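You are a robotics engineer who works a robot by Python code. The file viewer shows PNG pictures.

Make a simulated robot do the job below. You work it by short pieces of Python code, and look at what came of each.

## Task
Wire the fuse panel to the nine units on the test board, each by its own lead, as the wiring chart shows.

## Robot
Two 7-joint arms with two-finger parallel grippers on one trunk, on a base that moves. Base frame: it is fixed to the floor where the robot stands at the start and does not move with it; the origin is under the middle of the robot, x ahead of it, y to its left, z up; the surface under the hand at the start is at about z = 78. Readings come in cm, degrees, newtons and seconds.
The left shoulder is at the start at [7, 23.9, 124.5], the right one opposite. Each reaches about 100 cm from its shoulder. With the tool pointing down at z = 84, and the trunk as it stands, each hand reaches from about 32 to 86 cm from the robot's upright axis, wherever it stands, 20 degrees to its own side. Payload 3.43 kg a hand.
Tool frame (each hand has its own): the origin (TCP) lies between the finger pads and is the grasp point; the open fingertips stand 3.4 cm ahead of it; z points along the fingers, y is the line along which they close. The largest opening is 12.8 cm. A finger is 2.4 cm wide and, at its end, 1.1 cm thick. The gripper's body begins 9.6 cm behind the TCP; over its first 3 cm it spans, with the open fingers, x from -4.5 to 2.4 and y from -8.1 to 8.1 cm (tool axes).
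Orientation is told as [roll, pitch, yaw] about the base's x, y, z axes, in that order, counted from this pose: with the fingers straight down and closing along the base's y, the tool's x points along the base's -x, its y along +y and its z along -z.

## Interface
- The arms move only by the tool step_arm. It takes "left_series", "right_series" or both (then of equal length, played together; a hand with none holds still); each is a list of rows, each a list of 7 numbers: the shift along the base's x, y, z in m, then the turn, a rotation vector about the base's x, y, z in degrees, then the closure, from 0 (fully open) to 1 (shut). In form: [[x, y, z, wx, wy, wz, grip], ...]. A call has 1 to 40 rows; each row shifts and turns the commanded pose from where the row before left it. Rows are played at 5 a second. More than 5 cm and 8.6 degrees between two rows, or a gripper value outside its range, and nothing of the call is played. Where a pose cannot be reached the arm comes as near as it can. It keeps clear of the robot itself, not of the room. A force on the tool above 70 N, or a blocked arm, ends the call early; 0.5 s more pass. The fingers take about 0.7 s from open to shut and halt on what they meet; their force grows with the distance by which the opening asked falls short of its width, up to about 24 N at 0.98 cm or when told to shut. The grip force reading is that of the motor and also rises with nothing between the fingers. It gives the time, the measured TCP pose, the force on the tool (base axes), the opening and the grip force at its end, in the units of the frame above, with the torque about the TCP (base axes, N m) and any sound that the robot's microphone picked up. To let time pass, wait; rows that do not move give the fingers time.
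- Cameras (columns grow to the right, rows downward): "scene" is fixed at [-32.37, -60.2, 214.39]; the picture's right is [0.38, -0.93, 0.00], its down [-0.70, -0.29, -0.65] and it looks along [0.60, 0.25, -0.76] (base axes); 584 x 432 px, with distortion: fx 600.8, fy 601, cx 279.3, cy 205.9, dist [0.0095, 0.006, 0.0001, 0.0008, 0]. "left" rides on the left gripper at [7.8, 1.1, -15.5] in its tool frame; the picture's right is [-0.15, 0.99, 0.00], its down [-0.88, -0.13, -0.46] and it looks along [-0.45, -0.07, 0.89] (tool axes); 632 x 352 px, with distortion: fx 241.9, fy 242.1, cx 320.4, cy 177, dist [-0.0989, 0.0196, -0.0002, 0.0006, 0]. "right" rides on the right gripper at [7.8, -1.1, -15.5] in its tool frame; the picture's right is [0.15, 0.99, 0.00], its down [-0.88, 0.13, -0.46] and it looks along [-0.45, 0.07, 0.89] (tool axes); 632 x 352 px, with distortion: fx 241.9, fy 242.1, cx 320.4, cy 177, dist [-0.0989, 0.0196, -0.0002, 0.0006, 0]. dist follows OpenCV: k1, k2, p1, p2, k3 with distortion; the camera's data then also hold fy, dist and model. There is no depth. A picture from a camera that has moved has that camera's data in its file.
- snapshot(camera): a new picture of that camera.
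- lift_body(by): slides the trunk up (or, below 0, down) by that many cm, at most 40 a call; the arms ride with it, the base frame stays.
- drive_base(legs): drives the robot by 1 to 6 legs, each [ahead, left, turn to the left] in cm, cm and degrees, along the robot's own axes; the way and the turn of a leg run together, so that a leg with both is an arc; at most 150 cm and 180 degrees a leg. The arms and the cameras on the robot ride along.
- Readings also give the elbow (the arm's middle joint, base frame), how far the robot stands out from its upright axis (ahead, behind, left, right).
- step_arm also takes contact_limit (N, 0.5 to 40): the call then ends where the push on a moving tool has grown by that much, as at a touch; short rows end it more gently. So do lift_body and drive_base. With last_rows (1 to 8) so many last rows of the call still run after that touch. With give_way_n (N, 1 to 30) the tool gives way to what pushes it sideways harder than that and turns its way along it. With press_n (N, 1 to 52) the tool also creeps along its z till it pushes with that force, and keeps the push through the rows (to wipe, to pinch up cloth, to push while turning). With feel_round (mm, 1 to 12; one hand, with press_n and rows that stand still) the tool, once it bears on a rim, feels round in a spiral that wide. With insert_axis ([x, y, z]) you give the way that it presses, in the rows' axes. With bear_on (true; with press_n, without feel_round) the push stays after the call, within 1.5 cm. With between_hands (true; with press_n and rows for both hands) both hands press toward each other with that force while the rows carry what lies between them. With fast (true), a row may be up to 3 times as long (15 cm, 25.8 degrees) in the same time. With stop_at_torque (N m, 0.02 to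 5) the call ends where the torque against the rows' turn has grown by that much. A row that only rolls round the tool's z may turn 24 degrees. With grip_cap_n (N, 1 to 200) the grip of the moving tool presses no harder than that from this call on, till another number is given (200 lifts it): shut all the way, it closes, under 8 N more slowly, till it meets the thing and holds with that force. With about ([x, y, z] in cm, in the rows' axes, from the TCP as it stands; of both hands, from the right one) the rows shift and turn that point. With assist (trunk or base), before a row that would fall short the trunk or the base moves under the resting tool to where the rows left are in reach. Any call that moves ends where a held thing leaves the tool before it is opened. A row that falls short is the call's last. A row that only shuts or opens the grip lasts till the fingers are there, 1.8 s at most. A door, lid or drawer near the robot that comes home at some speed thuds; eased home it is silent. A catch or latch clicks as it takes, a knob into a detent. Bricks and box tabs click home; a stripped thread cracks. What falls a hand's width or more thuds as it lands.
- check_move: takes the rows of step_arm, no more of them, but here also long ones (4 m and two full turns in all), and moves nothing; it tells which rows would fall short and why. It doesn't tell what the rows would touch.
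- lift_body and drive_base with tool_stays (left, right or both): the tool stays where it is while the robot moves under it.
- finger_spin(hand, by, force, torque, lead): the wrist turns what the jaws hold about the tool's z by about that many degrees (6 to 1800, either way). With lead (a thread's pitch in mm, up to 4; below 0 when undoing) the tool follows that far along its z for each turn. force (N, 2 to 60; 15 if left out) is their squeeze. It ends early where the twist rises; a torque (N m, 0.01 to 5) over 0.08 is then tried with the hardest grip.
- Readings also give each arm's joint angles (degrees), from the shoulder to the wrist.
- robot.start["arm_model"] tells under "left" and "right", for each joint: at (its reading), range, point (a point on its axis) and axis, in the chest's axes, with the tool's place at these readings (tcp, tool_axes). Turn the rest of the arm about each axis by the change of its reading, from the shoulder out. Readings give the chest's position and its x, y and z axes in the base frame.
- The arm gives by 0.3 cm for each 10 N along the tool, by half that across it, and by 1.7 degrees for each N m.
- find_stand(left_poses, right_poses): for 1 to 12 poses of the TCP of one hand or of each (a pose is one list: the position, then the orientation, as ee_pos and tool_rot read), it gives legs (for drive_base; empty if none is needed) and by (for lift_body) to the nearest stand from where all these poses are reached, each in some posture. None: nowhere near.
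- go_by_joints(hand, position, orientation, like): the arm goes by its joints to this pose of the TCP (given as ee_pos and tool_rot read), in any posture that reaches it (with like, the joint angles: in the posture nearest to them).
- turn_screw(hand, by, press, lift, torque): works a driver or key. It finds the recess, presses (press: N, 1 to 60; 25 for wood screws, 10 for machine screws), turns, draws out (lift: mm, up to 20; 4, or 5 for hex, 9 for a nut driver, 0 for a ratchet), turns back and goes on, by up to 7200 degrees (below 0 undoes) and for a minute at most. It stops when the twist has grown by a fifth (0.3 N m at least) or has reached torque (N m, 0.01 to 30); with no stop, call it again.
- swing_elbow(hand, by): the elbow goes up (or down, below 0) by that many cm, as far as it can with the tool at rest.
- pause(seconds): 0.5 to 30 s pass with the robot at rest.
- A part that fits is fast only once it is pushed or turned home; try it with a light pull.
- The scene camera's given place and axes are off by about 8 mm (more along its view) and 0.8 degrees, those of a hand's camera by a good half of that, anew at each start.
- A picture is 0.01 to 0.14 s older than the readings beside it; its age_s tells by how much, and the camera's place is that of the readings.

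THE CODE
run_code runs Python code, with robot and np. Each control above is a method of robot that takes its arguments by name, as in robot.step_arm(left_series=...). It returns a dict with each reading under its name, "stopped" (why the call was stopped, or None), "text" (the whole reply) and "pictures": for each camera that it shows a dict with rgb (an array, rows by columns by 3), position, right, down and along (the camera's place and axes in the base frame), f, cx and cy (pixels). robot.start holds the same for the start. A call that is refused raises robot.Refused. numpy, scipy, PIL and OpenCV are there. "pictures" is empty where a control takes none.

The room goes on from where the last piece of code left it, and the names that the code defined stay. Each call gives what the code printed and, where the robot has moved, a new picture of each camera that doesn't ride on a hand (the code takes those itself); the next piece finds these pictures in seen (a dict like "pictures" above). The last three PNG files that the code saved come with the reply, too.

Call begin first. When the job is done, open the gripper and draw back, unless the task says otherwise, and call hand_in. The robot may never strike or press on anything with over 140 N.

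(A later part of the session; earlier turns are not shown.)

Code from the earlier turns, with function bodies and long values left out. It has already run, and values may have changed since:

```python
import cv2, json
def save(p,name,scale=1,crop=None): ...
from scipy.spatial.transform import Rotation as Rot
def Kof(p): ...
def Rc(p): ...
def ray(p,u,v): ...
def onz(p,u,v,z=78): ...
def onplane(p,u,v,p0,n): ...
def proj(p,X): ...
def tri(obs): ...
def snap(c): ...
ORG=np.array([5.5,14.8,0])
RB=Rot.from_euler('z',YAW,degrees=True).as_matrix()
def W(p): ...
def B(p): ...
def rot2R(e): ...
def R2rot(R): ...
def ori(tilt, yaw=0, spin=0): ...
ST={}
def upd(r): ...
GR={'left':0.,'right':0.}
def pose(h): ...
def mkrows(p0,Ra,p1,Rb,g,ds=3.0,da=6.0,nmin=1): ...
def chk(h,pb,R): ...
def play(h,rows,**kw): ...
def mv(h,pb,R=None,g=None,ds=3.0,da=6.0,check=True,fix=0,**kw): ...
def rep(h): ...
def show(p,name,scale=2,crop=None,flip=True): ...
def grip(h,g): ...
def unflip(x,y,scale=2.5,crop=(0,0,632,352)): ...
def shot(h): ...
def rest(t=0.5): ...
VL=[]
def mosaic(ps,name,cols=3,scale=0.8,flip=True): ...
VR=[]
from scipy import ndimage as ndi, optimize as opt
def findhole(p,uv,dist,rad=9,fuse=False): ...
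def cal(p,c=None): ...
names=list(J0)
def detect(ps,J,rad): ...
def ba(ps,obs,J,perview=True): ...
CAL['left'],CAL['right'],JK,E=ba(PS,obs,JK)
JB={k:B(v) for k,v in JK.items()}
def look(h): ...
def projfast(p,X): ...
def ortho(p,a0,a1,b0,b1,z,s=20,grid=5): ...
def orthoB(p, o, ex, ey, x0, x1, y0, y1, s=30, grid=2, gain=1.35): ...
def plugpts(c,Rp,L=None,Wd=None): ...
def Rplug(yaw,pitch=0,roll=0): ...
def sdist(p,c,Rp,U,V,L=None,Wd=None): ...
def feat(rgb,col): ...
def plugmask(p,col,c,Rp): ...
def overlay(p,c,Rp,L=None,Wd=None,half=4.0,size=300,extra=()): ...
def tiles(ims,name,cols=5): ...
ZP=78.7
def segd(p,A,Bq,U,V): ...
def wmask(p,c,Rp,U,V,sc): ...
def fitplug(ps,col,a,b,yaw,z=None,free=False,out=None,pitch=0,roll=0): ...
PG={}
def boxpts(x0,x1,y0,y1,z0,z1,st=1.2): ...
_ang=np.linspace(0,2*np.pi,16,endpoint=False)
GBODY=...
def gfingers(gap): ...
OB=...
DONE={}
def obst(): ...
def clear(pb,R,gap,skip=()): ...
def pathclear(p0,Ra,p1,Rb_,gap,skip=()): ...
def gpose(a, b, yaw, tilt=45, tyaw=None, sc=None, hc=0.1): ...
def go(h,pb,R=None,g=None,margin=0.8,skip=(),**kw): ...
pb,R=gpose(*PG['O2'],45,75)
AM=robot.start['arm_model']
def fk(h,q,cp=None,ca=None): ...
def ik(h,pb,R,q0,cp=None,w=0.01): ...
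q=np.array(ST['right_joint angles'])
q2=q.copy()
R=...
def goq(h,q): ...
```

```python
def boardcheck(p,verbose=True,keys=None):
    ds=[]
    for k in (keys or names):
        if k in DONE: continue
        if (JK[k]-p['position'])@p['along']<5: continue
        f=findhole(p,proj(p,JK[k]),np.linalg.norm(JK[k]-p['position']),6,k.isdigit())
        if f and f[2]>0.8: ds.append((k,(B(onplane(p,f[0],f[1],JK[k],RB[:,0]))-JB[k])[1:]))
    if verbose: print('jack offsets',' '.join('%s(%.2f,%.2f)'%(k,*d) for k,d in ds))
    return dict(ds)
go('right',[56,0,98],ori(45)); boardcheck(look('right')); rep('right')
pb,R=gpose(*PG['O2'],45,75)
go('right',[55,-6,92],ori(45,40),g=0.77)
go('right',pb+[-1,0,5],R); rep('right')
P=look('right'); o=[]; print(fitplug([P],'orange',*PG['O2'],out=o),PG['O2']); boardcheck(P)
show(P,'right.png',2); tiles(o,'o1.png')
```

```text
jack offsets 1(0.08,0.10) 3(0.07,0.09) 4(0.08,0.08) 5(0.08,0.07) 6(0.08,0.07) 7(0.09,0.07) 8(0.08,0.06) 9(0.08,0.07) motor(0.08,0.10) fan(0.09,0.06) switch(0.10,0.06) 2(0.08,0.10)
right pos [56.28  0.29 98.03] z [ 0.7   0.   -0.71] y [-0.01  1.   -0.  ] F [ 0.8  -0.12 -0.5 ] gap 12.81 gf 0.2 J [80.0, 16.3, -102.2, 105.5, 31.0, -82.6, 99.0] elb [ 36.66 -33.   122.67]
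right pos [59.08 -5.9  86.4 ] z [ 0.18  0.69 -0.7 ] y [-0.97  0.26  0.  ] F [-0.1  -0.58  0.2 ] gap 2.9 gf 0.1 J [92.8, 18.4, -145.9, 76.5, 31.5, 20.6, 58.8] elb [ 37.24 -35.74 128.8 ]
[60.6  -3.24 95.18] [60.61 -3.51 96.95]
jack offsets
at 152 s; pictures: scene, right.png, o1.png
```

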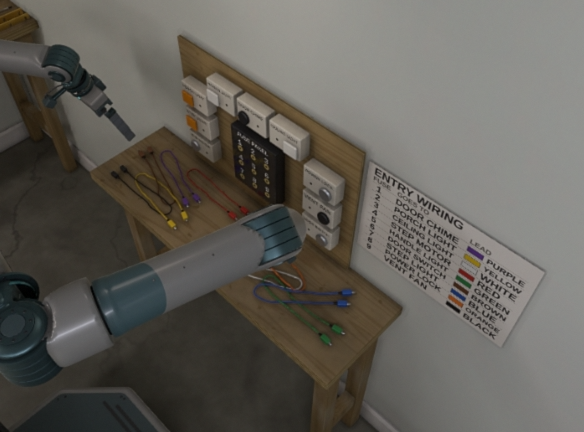

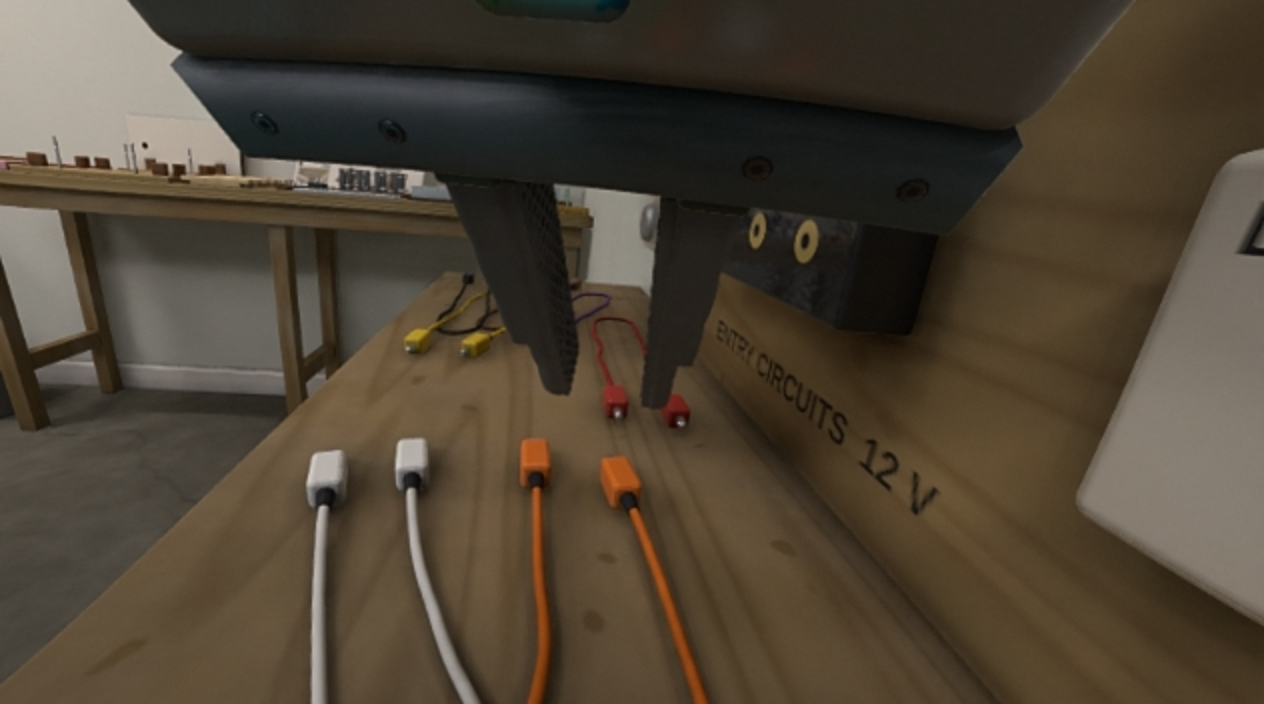

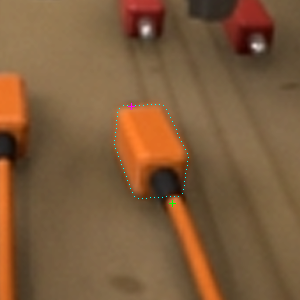

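```python
def shift(h,d,n=None,**kw):
    d=RB@np.array(d,float); n=n or int(max(1,np.ceil(np.linalg.norm(d)/2.5)))
    return play(h,[list(d/n/100)+[0,0,0,GR[h]]]*n,**kw)
def precise(h,pb,R,tol=0.07,n=3):
    for i in range(n):
        p,Ra=pose(h); e=np.linalg.norm(B(p)-pb); ea=np.degrees(Rot.from_matrix(R@Ra.T).magnitude())
        if e<tol and ea<0.6: break
        mv(h,pb,R,check=False)
    return np.linalg.norm(B(pose(h)[0])-pb)
def cornerz(h):
    p,R=pose(h); return min((p+s*1.2*R[:,0]+3.4*R[:,2])[2] for s in(-1,1))
def F(h): return RB.T@np.array(ST[h+'_contact_force'])
pb,R=gpose(60.6,-3.4,96,45,75)
go('right',pb+[0,0,2.0],R,skip=('ftable',)); print(precise('right',pb+[0,0,2.0],R)); rep('right')
shift('right',[0,0,-1.4]); rep('right')
r=shift('right',[0,0,-1.0],n=8,contact_limit=3); print(r['text']); rep('right'); print(cornerz('right'))
P=look('right');show(P,'right.png',2)
```

```text
0.1289811268366343
right pos [59.99 -5.51 83.31] z [ 0.18  0.68 -0.71] y [-0.97  0.26  0.  ] F [-0.18  1.    0.  ] gap 2.9 gf 0.0 J [86.4, 18.3, -140.4, 69.4, 17.7, 21.6, 68.3] elb [ 36.63 -35.66 125.08]
right pos [59.8  -5.48 81.85] z [ 0.18  0.68 -0.71] y [-0.97  0.25  0.  ] F [ 0.24  0.2  -0.1 ] gap 2.9 gf 0.0 J [83.8, 18.7, -138.0, 67.3, 13.0, 21.9, 70.8] elb [ 36.42 -35.61 123.09]
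STOPPED stopped in row 8 (right hand): the force on the tool changed by as much as was asked; the commanded pose now lies on the row's line, as far along as the tool got
clock: 157.2
left_ee_pos: [63.14, 31.03, 105.95]
left_tool_rot: [0.0, -19.9, -21.6]
left_contact_force: [-0.5, 0.0, -0.3]
left_ft_torque: [0.02, 0.02, 0.06]
left_finger_gap: 12.8
left_finger_force: 0.1
left_joint angles: [92.2, 64.9, -95.5, 118.9, 72.4, -74.9, 56.7]
left_elbow: [43.7, 65.65, 130.58]
right_ee_pos: [59.18, -12.41, 81.29]
right_tool_rot: [0.1, -44.9, 53.6]
right_contact_force: [-1.0, -0.4, 1.2]
right_ft_torque: [-0.02, -0.01, 0.0]
right_finger_gap: 2.89
right_finger_force: 0.0
right_joint angles: [82.9, 18.5, -137.7, 66.3, 12.9, 22.2, 70.6]
right_elbow: [25.99, -31.58, 122.45]
right joints allow a turn about the tool's z of: [110.0, -290.0]
trunk travel left (down, up): [-78.1, 15.9]
robot x, y, heading: [-4.84, 18.92, -21.8]
stands out: [76.5, 29.9, 69.0, 44.0]
chest position: [-4.5, 19.05, 130.09]
chest axes: [[0.9296, -0.3686, -0.0042], [0.3686, 0.9296, -0.001], [0.0043, -0.0006, 1.0]]
stopped in row 8 (right hand): the force on the tool changed by as much as was asked; the commanded pose now lies on the row's line, as far along as the tool got
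right pos [59.92 -5.64 81.29] z [ 0.18  0.68 -0.71] y [-0.97  0.26  0.  ] F [-0.78 -0.74  1.2 ] gap 2.89 gf 0.0 J [82.9, 18.5, -137.7, 66.3, 12.9, 22.2, 70.6] elb [ 36.06 -35.64 122.45]
78.03460233505636
at 158 s; pictures: scene, right.png
```

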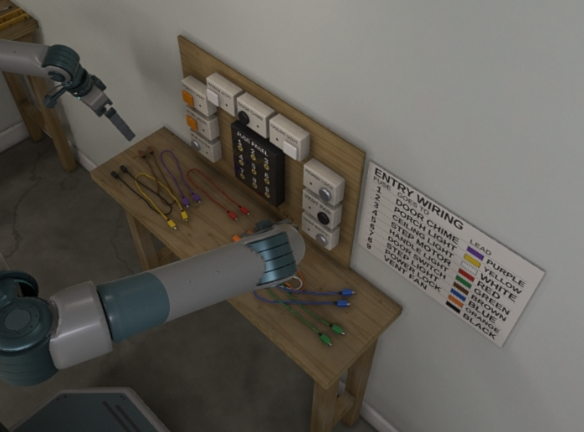

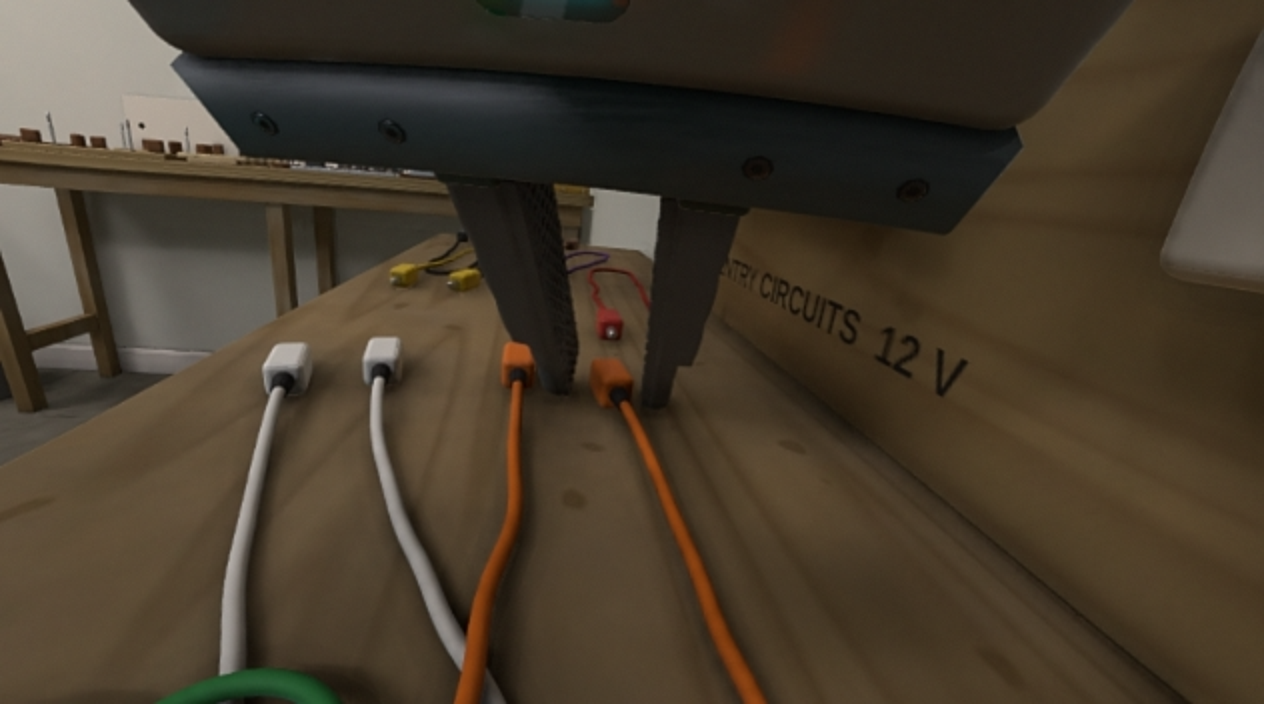

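```python
shift('right',[0,0,0.1]); rep('right'); print(cornerz('right'))
grip('right',0.86); grip('right',1.0); rest(); rep('right'); cz=cornerz('right'); print(cz)
Pg=look('right'); GP=pose('right')
shift('right',[-1.5,0,4]); rep('right')
Pl=look('right')
def zoomtip(p,size=500,half=4.5,gain=1.6):
    c=p['tcp']+p['Rt']@np.array([0.3,0,3.0]); uv=proj(p,c); m=242/((c-p['position'])@p['along'])*half
    g=(np.arange(size)+.5)/size*2*m-m; V,U=np.meshgrid(uv[1]-g,uv[0]-g,indexing='ij')
    return np.clip(cv2.remap(p['rgb'],U.astype(np.float32),V.astype(np.float32),cv2.INTER_CUBIC)*float(gain),0,255).astype(np.uint8)
tiles([zoomtip(Pg),zoomtip(Pl)],'o1.png')
```

```text
right pos [59.92 -5.56 81.36] z [ 0.18  0.68 -0.71] y [-0.97  0.26  0.  ] F [-0.35  0.08 -0.5 ] gap 2.9 gf 0.1 J [83.1, 18.6, -137.7, 66.5, 12.9, 22.1, 70.6] elb [ 36.28 -35.47 122.58]
78.10461333944774
right pos [59.94 -5.6  81.48] z [ 0.18  0.68 -0.71] y [-0.97  0.26  0.  ] F [ 0.56  0.76 -0.3 ] gap 1.29 gf 24.0 J [83.0, 18.8, -137.4, 66.6, 12.8, 22.1, 70.3] elb [ 36.46 -35.42 122.48]
78.23002885442305
right pos [58.48 -5.6  85.35] z [ 0.18  0.68 -0.71] y [-0.97  0.26  0.  ] F [-0.56 -0.22 -1.  ] gap 1.29 gf 24.5 J [88.4, 21.2, -138.4, 75.9, 12.9, 18.0, 71.6] elb [ 36.34 -37.05 126.66]
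at 162 s; pictures: scene, o1.png
```

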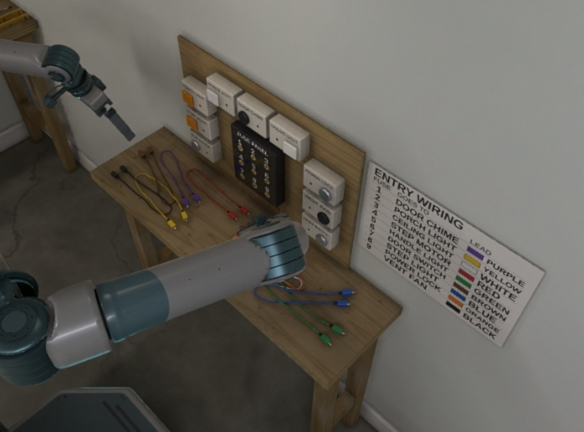

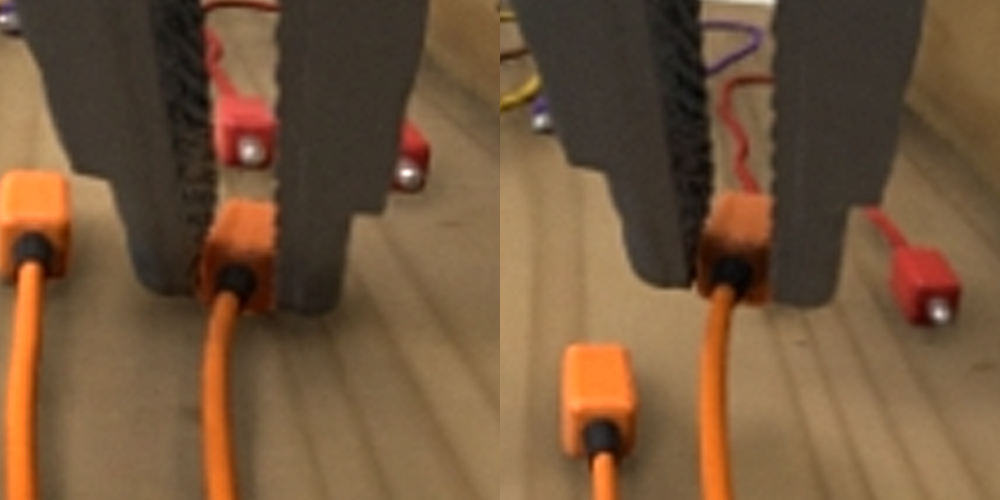

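```python
MOUNT={}
for h,ps in(('left',VL),('right',VR)):
    t=np.array([p['Rt'].T@(p['position']-p['tcp']) for p in ps]); Rs=Rot.from_matrix([p['Rt'].T@Rc(p) for p in ps])
    print(h,t.mean(0),t.std(0),(Rs*Rs.mean().inv()).as_rotvec(degrees=True).std(0))
    MOUNT[h]=(t.mean(0),Rs.mean().as_matrix())
go('right',[55,-3,90],ori(45,40)); rep('right')
go('right',[57,1.46,93.2],ori(45,-0.3)); rep('right')
go('left',[48,24,102],ori(40,-40),g=0); go('left',[51,17,97],ori(50,-70)); rep('left'); rep('right')
PO=look('left'); PW=look('right'); show(PO,'left.png',2.5); show(PW,'right.png',2)
```

```text
left [  7.71   1.11 -15.54] [0.1  0.09 0.1 ] [0.11 0.09 0.04]
right [  7.77  -1.1  -15.58] [0.08 0.07 0.09] [0.08 0.07 0.04]
right pos [54.88 -3.19 89.84] z [ 0.55  0.45 -0.7 ] y [-0.64  0.77 -0.  ] F [ 0.39 -0.17  0.  ] gap 1.29 gf 23.7 J [85.6, 27.1, -123.5, 103.9, 17.8, -34.6, 85.2] elb [ 34.61 -40.8  125.85]
right pos [57.13  1.79 93.31] z [ 0.7  -0.   -0.71] y [0. 1. 0.] F [ 0.78  0.2  -1.3 ] gap 1.29 gf 24.4 J [81.5, 11.5, -111.7, 98.6, 30.7, -75.6, 106.5] elb [ 37.57 -29.24 123.19]
left pos [51.12 16.76 97.11] z [ 0.26 -0.72 -0.64] y [ 0.94  0.34 -0.  ] F [ 0.94 -0.49 -0.2 ] gap 12.8 gf 0.1 J [73.7, 54.5, -95.7, 103.6, 106.0, -28.7, -39.3] elb [ 21.87  56.93 122.36]
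right pos [57.13  1.76 93.29] z [ 0.7  -0.   -0.71] y [0. 1. 0.] F [-0.25 -0.74 -0.5 ] gap 1.29 gf 24.5 J [81.7, 11.5, -111.6, 98.8, 30.9, -75.8, 106.5] elb [ 37.6  -29.44 123.27]
at 172 s; pictures: scene, left.png, right.png
```

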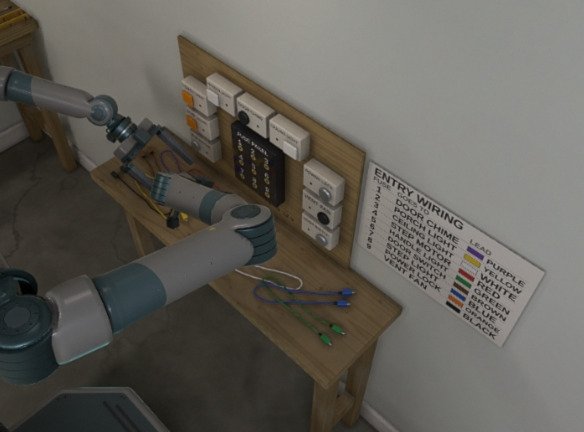

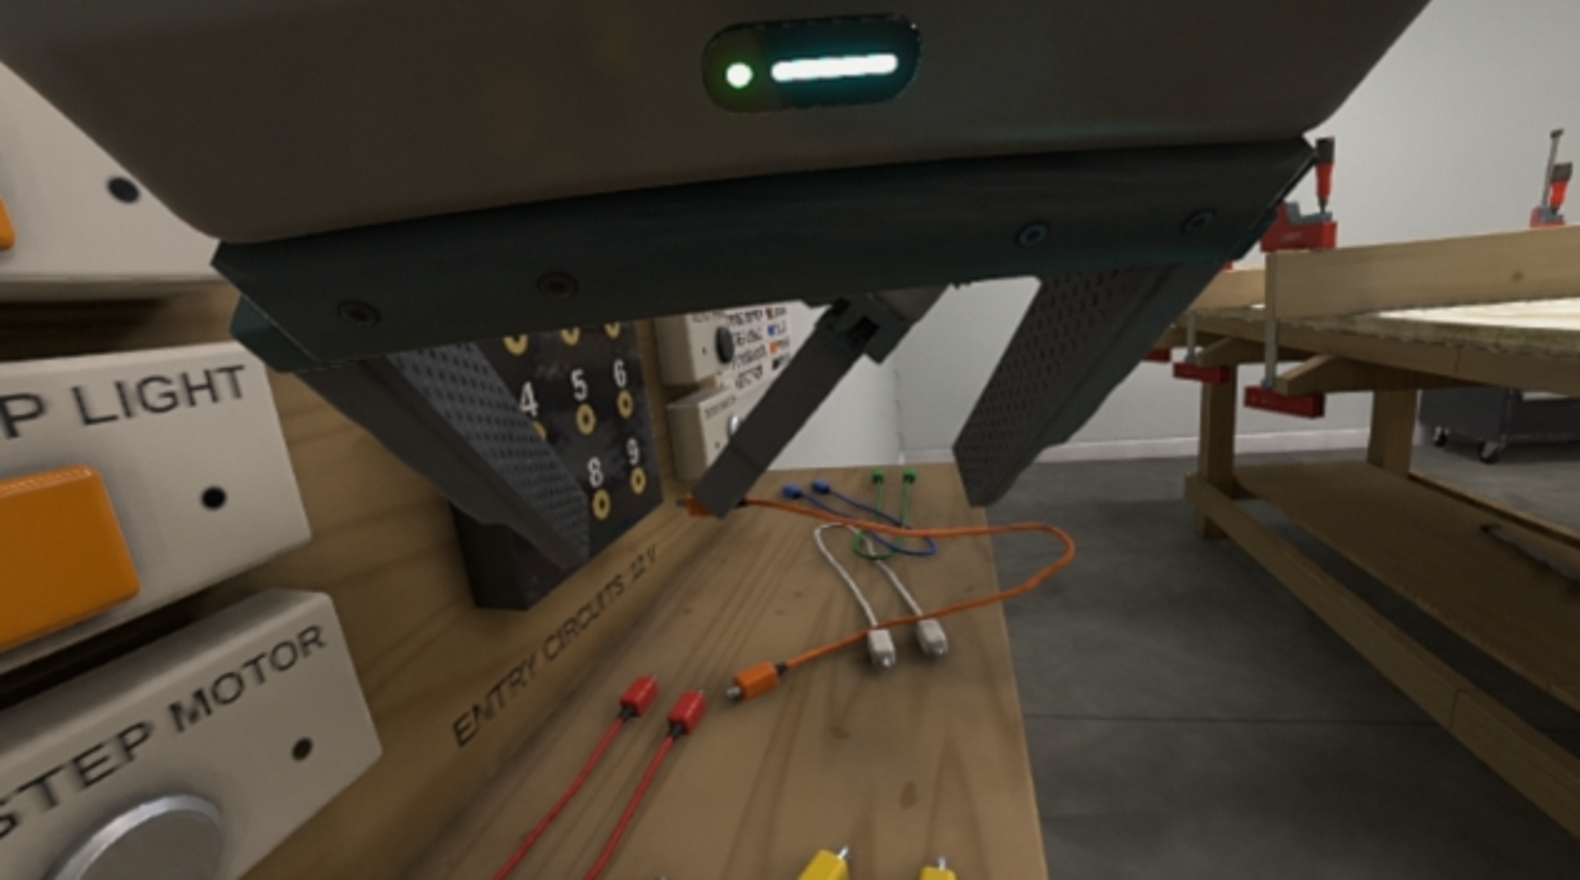

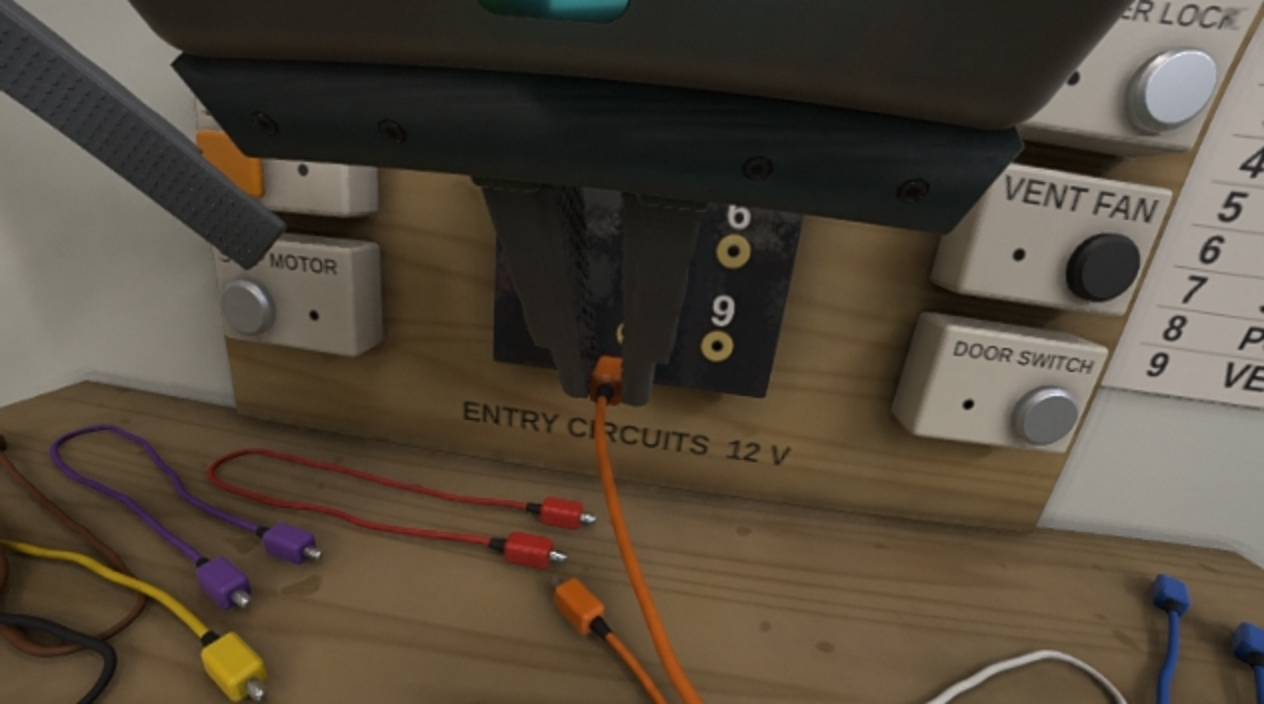

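```python
MOUNT['left']=(np.array([7.75,1.1,-15.55]),MOUNT['left'][1]);MOUNT['right']=(np.array([7.75,-1.1,-15.55]),MOUNT['right'][1])
def shot(h):
    p=robot.snapshot(camera=h)['pictures'][h]; p['hand']=h
    p['Rt']=Rc(p)@MOUNT[h][1].T; p['tcp']=p['position']-p['Rt']@MOUNT[h][0]; p['J']=list(ST[h+'_joint angles']); return p
def pose(h):
    p=shot(h); return p['tcp'],p['Rt']
def pose_r(h): return np.array(ST[h+'_ee_pos'],float),rot2R(ST[h+'_tool_rot'])
for i in range(3):
    rest(); print(B(pose('right')[0]),B(pose_r('right')[0]))
RI=Rot.from_euler('y',45,degrees=True).as_matrix()
def pframe(R):
    # level frame of a 45 deg tool: columns forward(s), left, up, bench axes
    Rb=RB.T@R; return np.c_[(Rb[:,2]-Rb[:,0])/2**.5,Rb[:,1],(-Rb[:,2]-Rb[:,0])/2**.5]
def sideview(po,pw,s=90,x0=-1,x1=9,y0=-6,y1=1,grid=1):
    Fm=pframe(pw['Rt']); return orthoB(po,B(pw['tcp']),Fm[:,0],Fm[:,2],x0,x1,y0,y1,s,grid,1.7)
PO=look('left'); PW=look('right'); boardcheck(PO); boardcheck(PW)
save(sideview(PO,PW),'o1.png')
```

```text
[57.12  1.7  93.39] [57.13  1.76 93.29]
[57.12  1.7  93.39] [57.13  1.76 93.29]
[57.12  1.7  93.39] [57.13  1.76 93.29]
jack offsets steplight(0.01,0.03) motor(-0.02,0.09) fan(0.32,-0.12)
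jack offsets 6(0.00,0.11) 9(0.00,0.08) steplight(-0.04,0.01) motor(-0.06,0.11) fan(0.03,0.06) switch(0.03,0.08)
at 174 s; pictures: scene, o1.png
```

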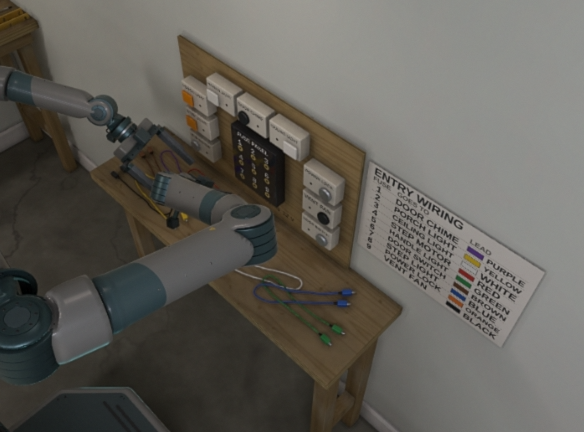

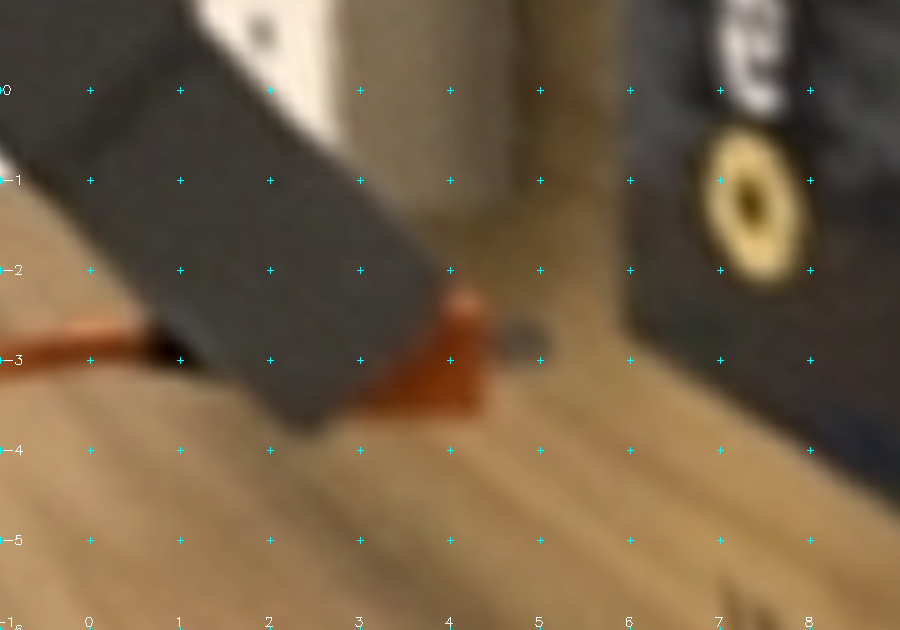

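```python
go('left',[44,20,97],ori(42,-85)); PO2=look('left')
show(PO2,'left.png',2.5)
S=snap('scene'); save(S,'s.png',4,(120,130,400,360))
save(orthoB(PO2,[0,1.5,0],[1,0,0],[0,0,1],34,72,74,100,30,2),'o1.png')
```

```text
at 176 s; pictures: scene, left.png, s.png, o1.png
```

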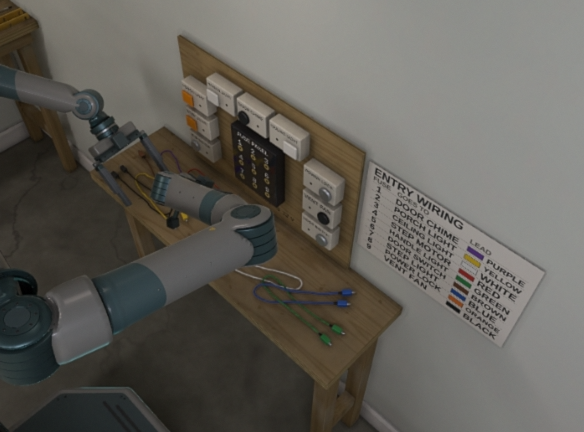

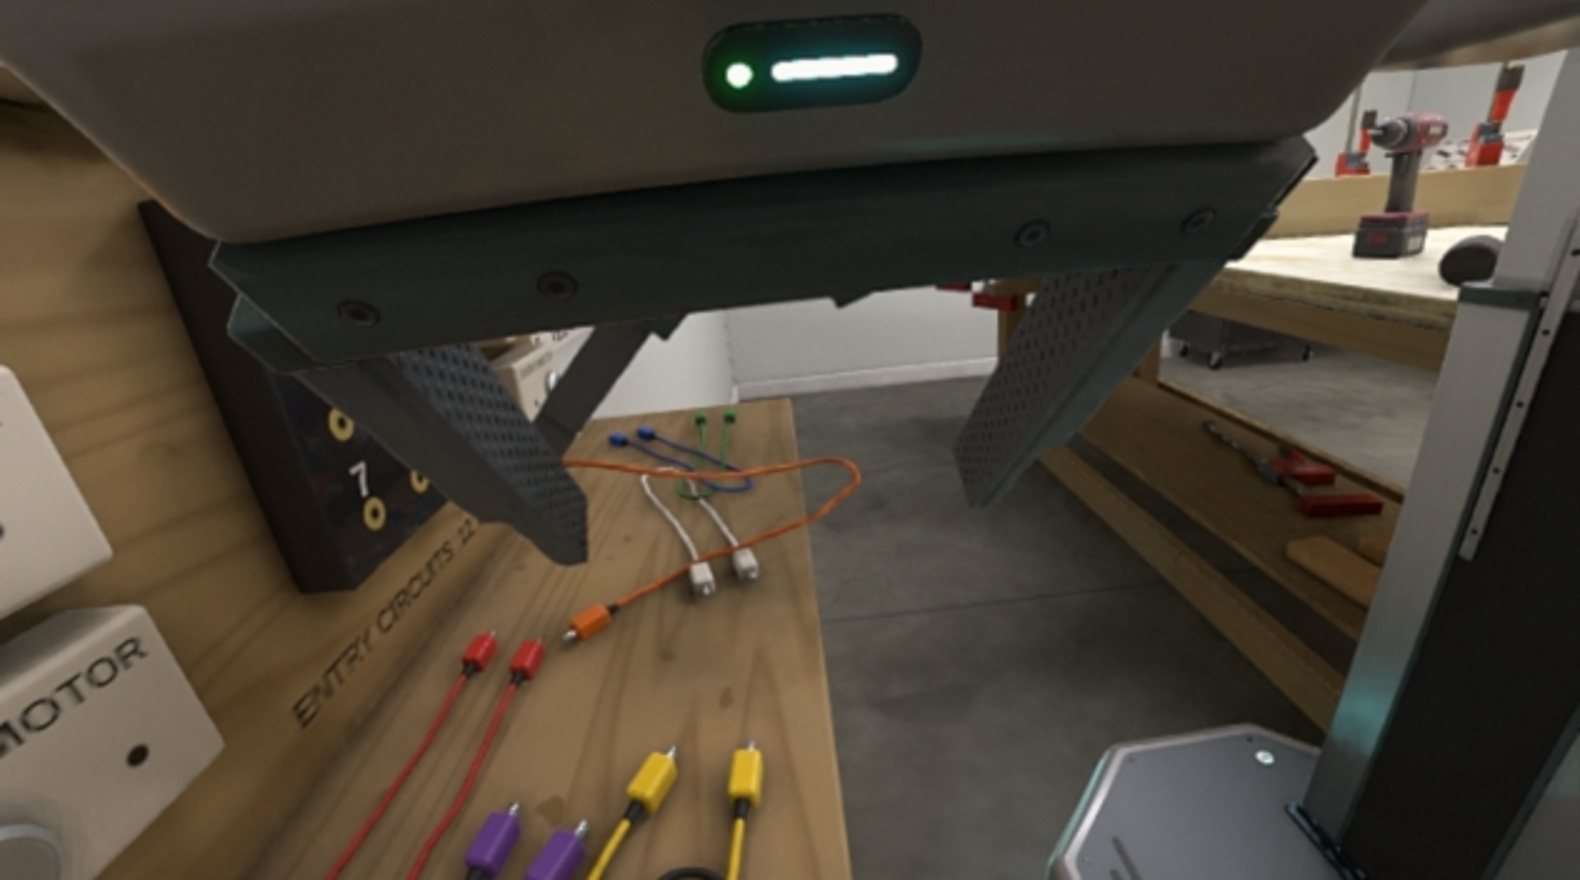

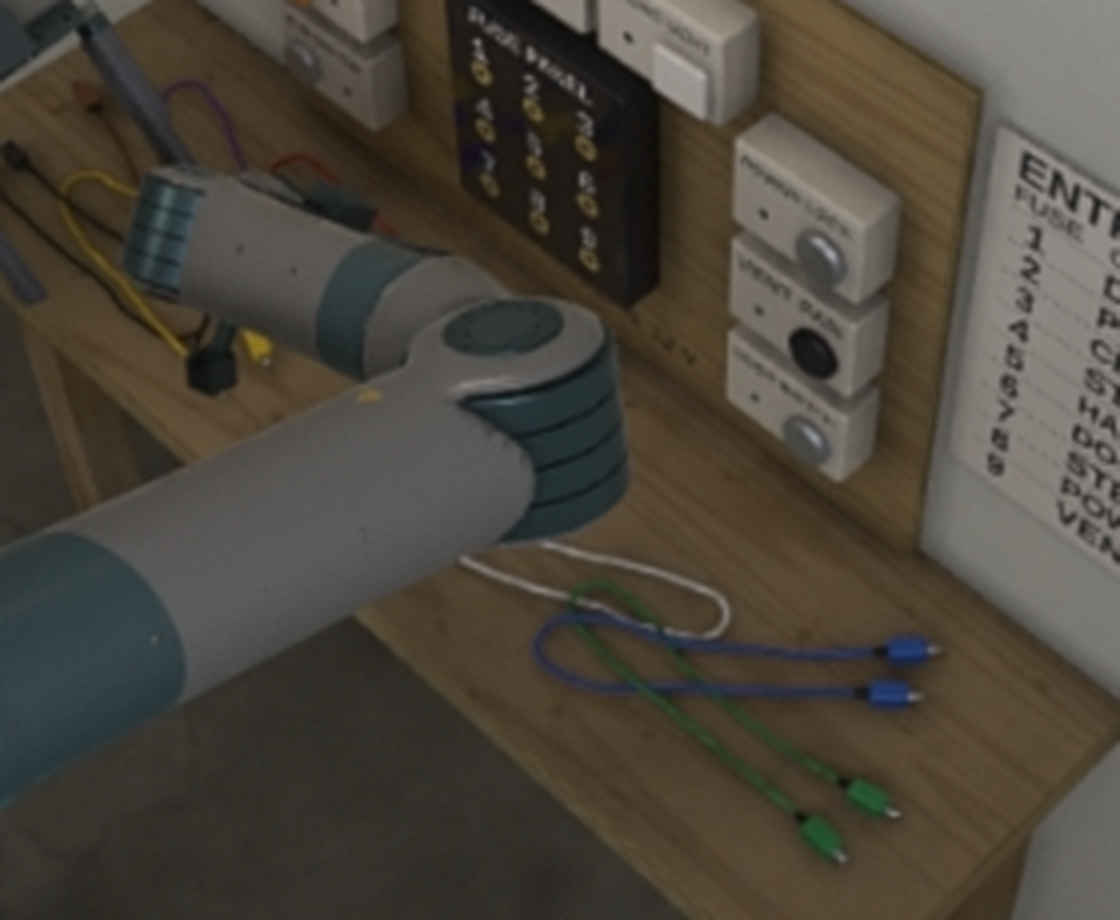

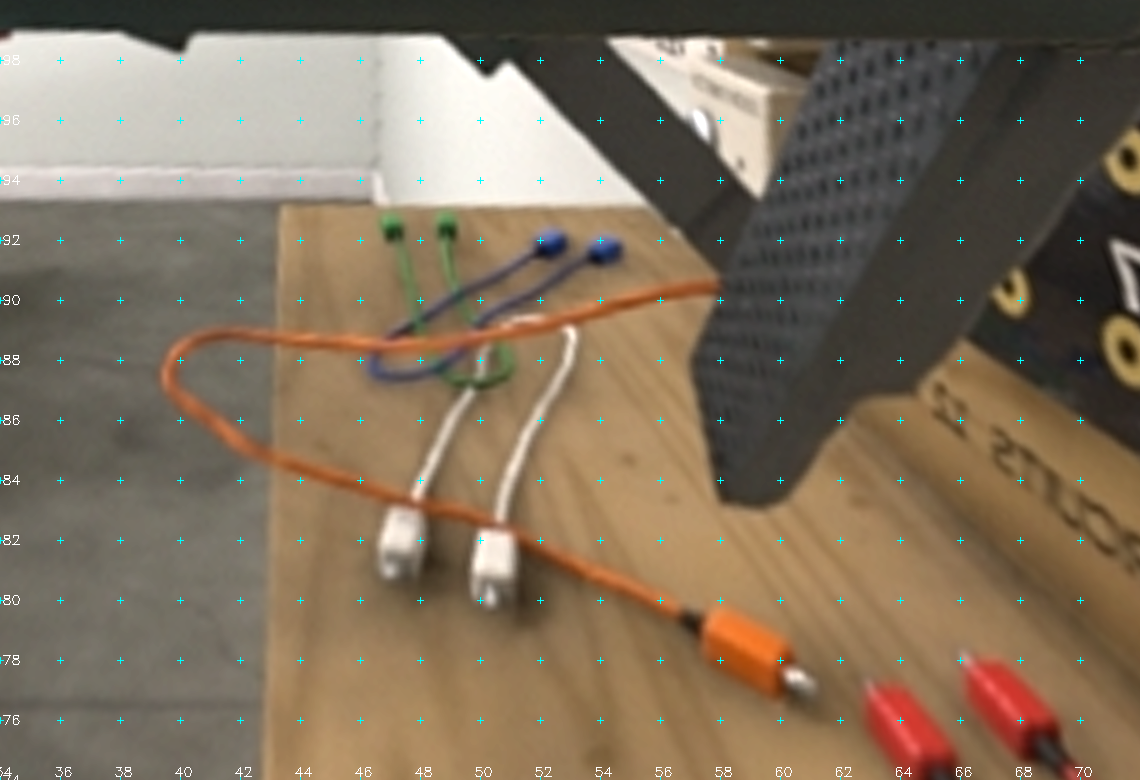

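```python
def t2(*a):
    X,e=tri([(p,*unflip(x,y,s)) for p,x,y,s in a]); return B(X),e
print('bend',t2((PO,1073,548,2.5),(PO2,858,478,2.5)))
print('O1 relief',t2((PO,786,667,2.5),(PO2,617,606,2.5),(PW,606,635,2)))
print('O1 tip',t2((PO,728,694,2.5),(PO2,565,639,2.5),(PW,556,584,2)))
def colmask(p,rgb,tol=0.07):
    f=p['rgb'].astype(float);c=f/(f.sum(-1,keepdims=True)+1);t=np.array(rgb)/sum(rgb);return np.linalg.norm(c-t,axis=-1)<tol
print(PO['rgb'][352-1-int(680/2.5),632-1-int(757/2.5)])
ms=[ndi.binary_dilation(colmask(p,[170,75,20],0.09)) for p in(PO,PO2)]
g=np.array(np.meshgrid(np.arange(34,60,.5),np.arange(-15,10,.25),np.arange(78,93,.25))).reshape(3,-1).T
ok=np.ones(len(g),bool)
for p,m in zip((PO,PO2),ms):
    u,v=projfast(p,g@RB.T+ORG);u=np.clip(u.round().astype(int),0,631);v=np.clip(v.round().astype(int),0,351);ok&=m[v,u]
print(ok.sum())
print('strand',t2((PO,860,524,2.5),(PO2,690,475,2.5)))
```

```text
bend (array([38.92, -3.55, 85.04]), [0.06, 0.06])
O1 relief (array([57.01,  0.5 , 78.77]), [0.09, 0.07, 0.04])
O1 tip (array([59.94,  3.52, 78.6 ]), [0.1, 0.11, 0.07])
[133  62  20]
1137
strand (array([ 52.98, -12.5 ,  83.05]), [0.51, 0.51])
at 176 s; pictures: none, as the robot has not moved
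```

```python
ZT=78.05
go('left',[46,30,104],ori(30,-40)); go('left',[46,38,106],ori(15,0))
go('right',[51,3,90],ori(45,-5))
go('right',[50,11,86],ori(45,-12)); rep('right')
P=look('right'); show(P,'right.png',2)
```

```text
right pos [50.12 10.97 86.01] z [ 0.7  -0.15 -0.7 ] y [0.21 0.98 0.  ] F [0.28 0.11 0.4 ] gap 1.29 gf 24.1 J [69.7, -4.8, -110.8, 86.7, 27.8, -90.2, 117.8] elb [ 35.15 -17.29 115.12]
at 184 s; pictures: scene, right.png
```

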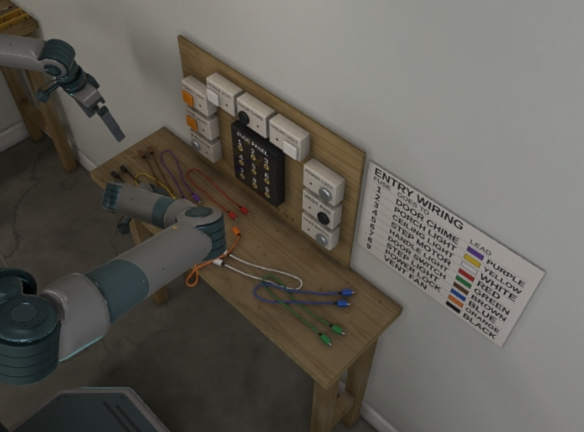

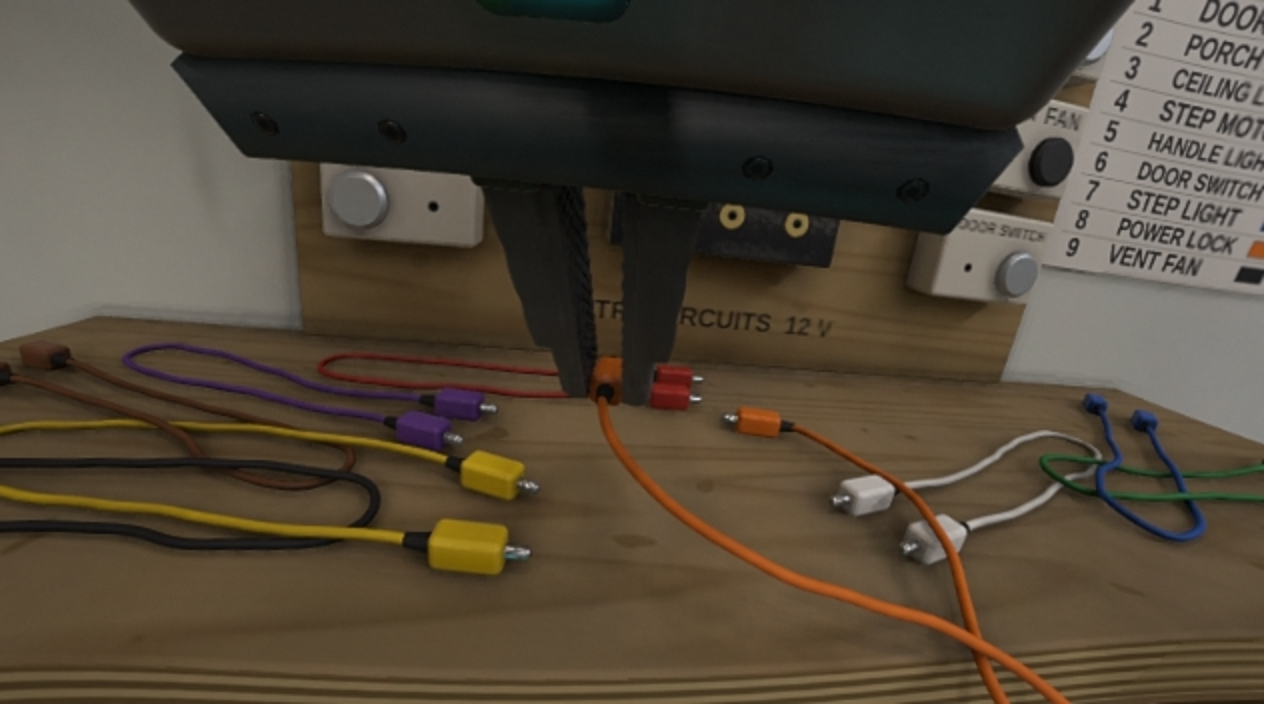

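```python
def gapg(gap): return 1-gap/12.8
def lower(h,lim=3,over=0.5):
    cz=cornerz(h)
    if cz>ZT+0.9: shift(h,[0,0,ZT+0.7-cz]); cz=cornerz(h)
    d=cz-ZT+over
    r=upd(robot.step_arm(**{h+'_series':[[0,0,-d/100/8,0,0,0,GR[h]]]*8},contact_limit=lim))
    return r['stopped'] is not None
def putdown(h,a,b,yaw,tilt=45,gap=2.6,up=4,sc=None):
    pb,R=gpose(a,b,yaw,tilt,sc=sc)
    go(h,pb+[0,0,1.5],R,skip=('ftable',)); t=lower(h); print('touch',t,round(cornerz(h),2))
    shift(h,[0,0,0.05]); grip(h,gapg(gap)); rest()
    if up: shift(h,[0,0,up])
putdown('right',54.5,9,5)
go('right',[52,0,92],ori(15,15),g=0.2)
P=look('right'); show(P,'right.png',2); save(ortho(P,36,70,-25,22,78.7,26),'o1.png')
```

```text
touch True 78.17
at 192 s; pictures: scene, right.png, o1.png
```

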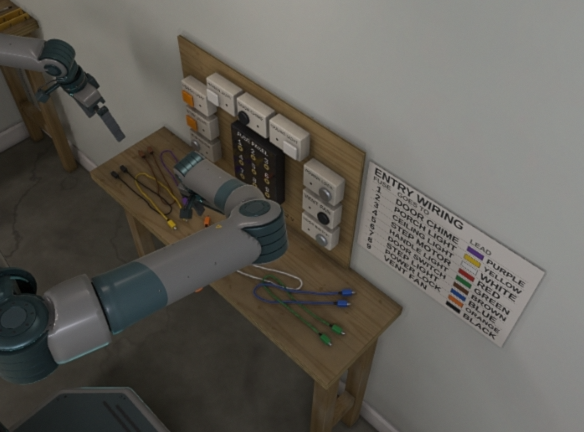

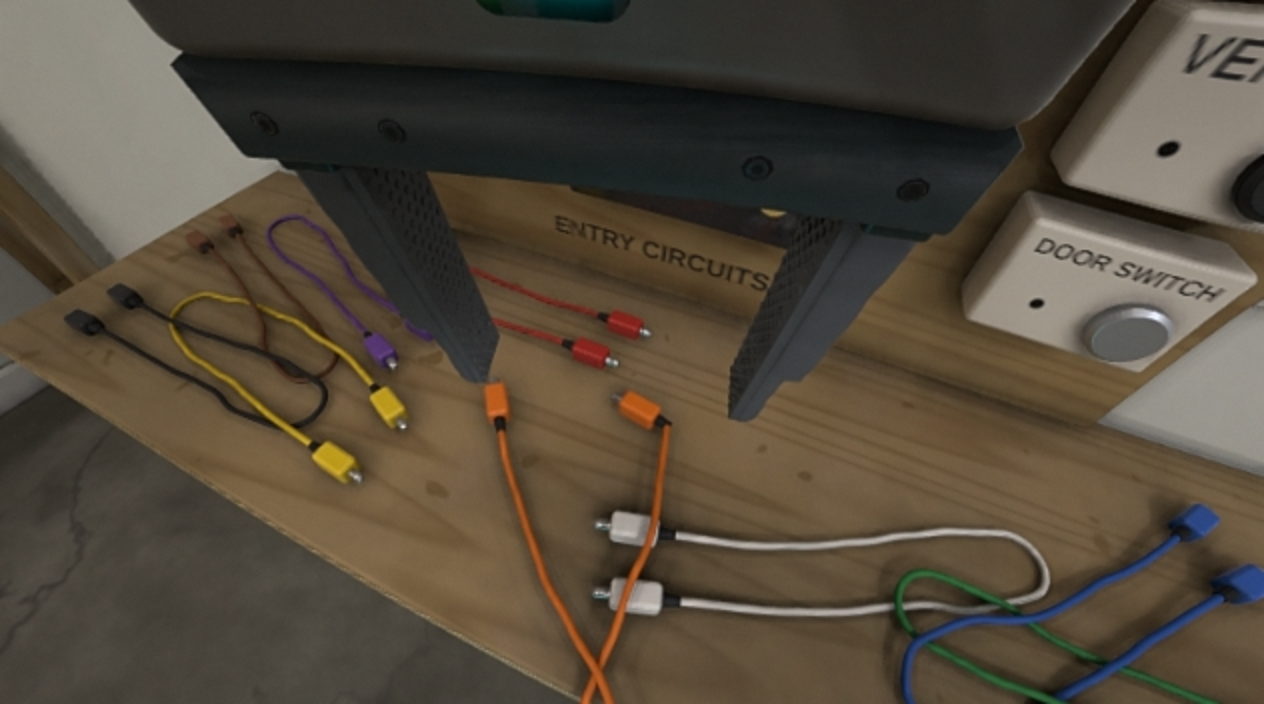

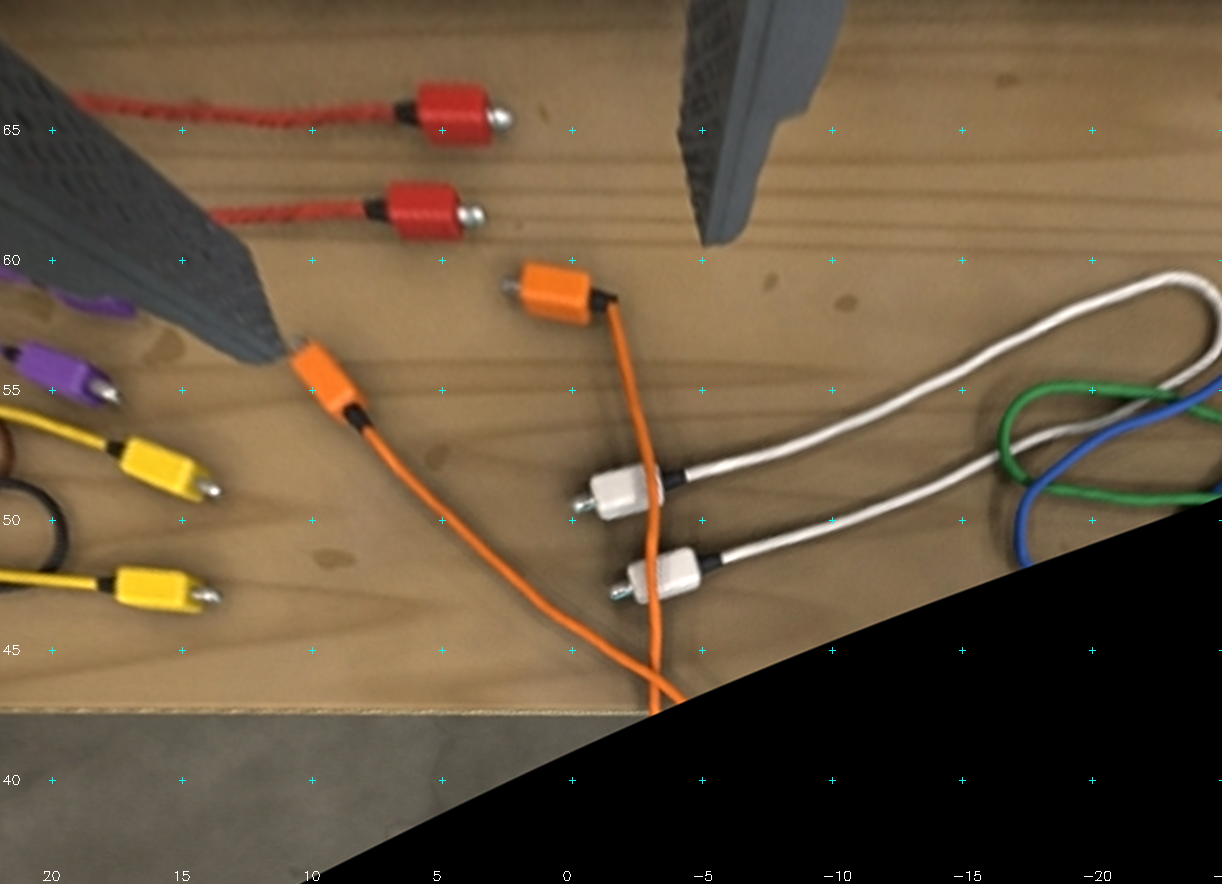

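```python
o=[];x=fitplug([P],'orange',58.7,0.7,80,out=o);print(x)
HELD={}
def pick(h,a,b,yaw,tilt=45,tyaw=None,gap=2.7,up=4,sc=None,hover=4,margin=0.8,hc=0.08,via=True):
    pb,R=gpose(a,b,yaw,tilt,tyaw,sc)
    if abs(ST[h+'_finger_gap']-gap)>0.2: grip(h,gapg(gap))
    if via: go(h,pb+[0,0,hover],R,margin=margin)
    go(h,pb+[0,0,1.9],R,skip=('ftable',),margin=margin); e=precise(h,pb+[0,0,1.9],R,0.08,2)
    r=upd(robot.step_arm(**{h+'_series':[[0,0,-0.0035,0,0,0,GR[h]]]*4},contact_limit=3))
    if r['stopped']: print('early touch',cornerz(h)); return None
    p,_=pose(h); d=pb-B(p); d[2]=0
    if np.linalg.norm(d)>0.08: shift(h,d)
    t=lower(h); cz=cornerz(h); print('touch',t,round(cz,2),'xy err',(B(pose(h)[0])-pb)[:2])
    if cz>ZT+0.25: print('too high'); return None
    shift(h,[0,0,hc]); P0=shot(h)
    grip(h,gapg(1.75)); grip(h,1.0); rest(); P1=shot(h)
    Fm=pframe(P1['Rt']) if tilt==45 else np.eye(3); c=(np.array([a,b,ZP])-B(P1['tcp']))@Fm
    HELD[h]=c; print('gap',ST[h+'_finger_gap'],'plug centre in hand',c,'corner',round(cornerz(h),2))
    if up: shift(h,[0,0,up]); print('gap after lift',ST[h+'_finger_gap'],'F',F(h))
    P2=look(h); return [zoomtip(p,400) for p in(P0,P1,P2)]
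go('right',[54,-2,90],ori(40,60))
ims=pick('right',*x); rep('right')
tiles(ims+[cv2.resize(o[0],(400,400))],'o1.png')
```

```text
[58.71  0.54 78.85]
touch True 78.08 xy err [ 0.16 -0.01]
gap 1.32 plug centre in hand [ 2.26  0.04 -2.68] corner 78.13
gap after lift 1.31 F [-0.52  0.23 -1.2 ]
right pos [58.18 -1.53 85.56] z [ 0.13  0.69 -0.71] y [-0.98  0.19  0.01] F [-0.67  0.06 -0.2 ] gap 1.31 gf 24.0 J [68.8, 26.0, -97.8, 72.2, 114.5, -33.6, -55.0] elb [ 32.62 -39.67 115.5 ]
at 207 s; pictures: scene, o1.png
```

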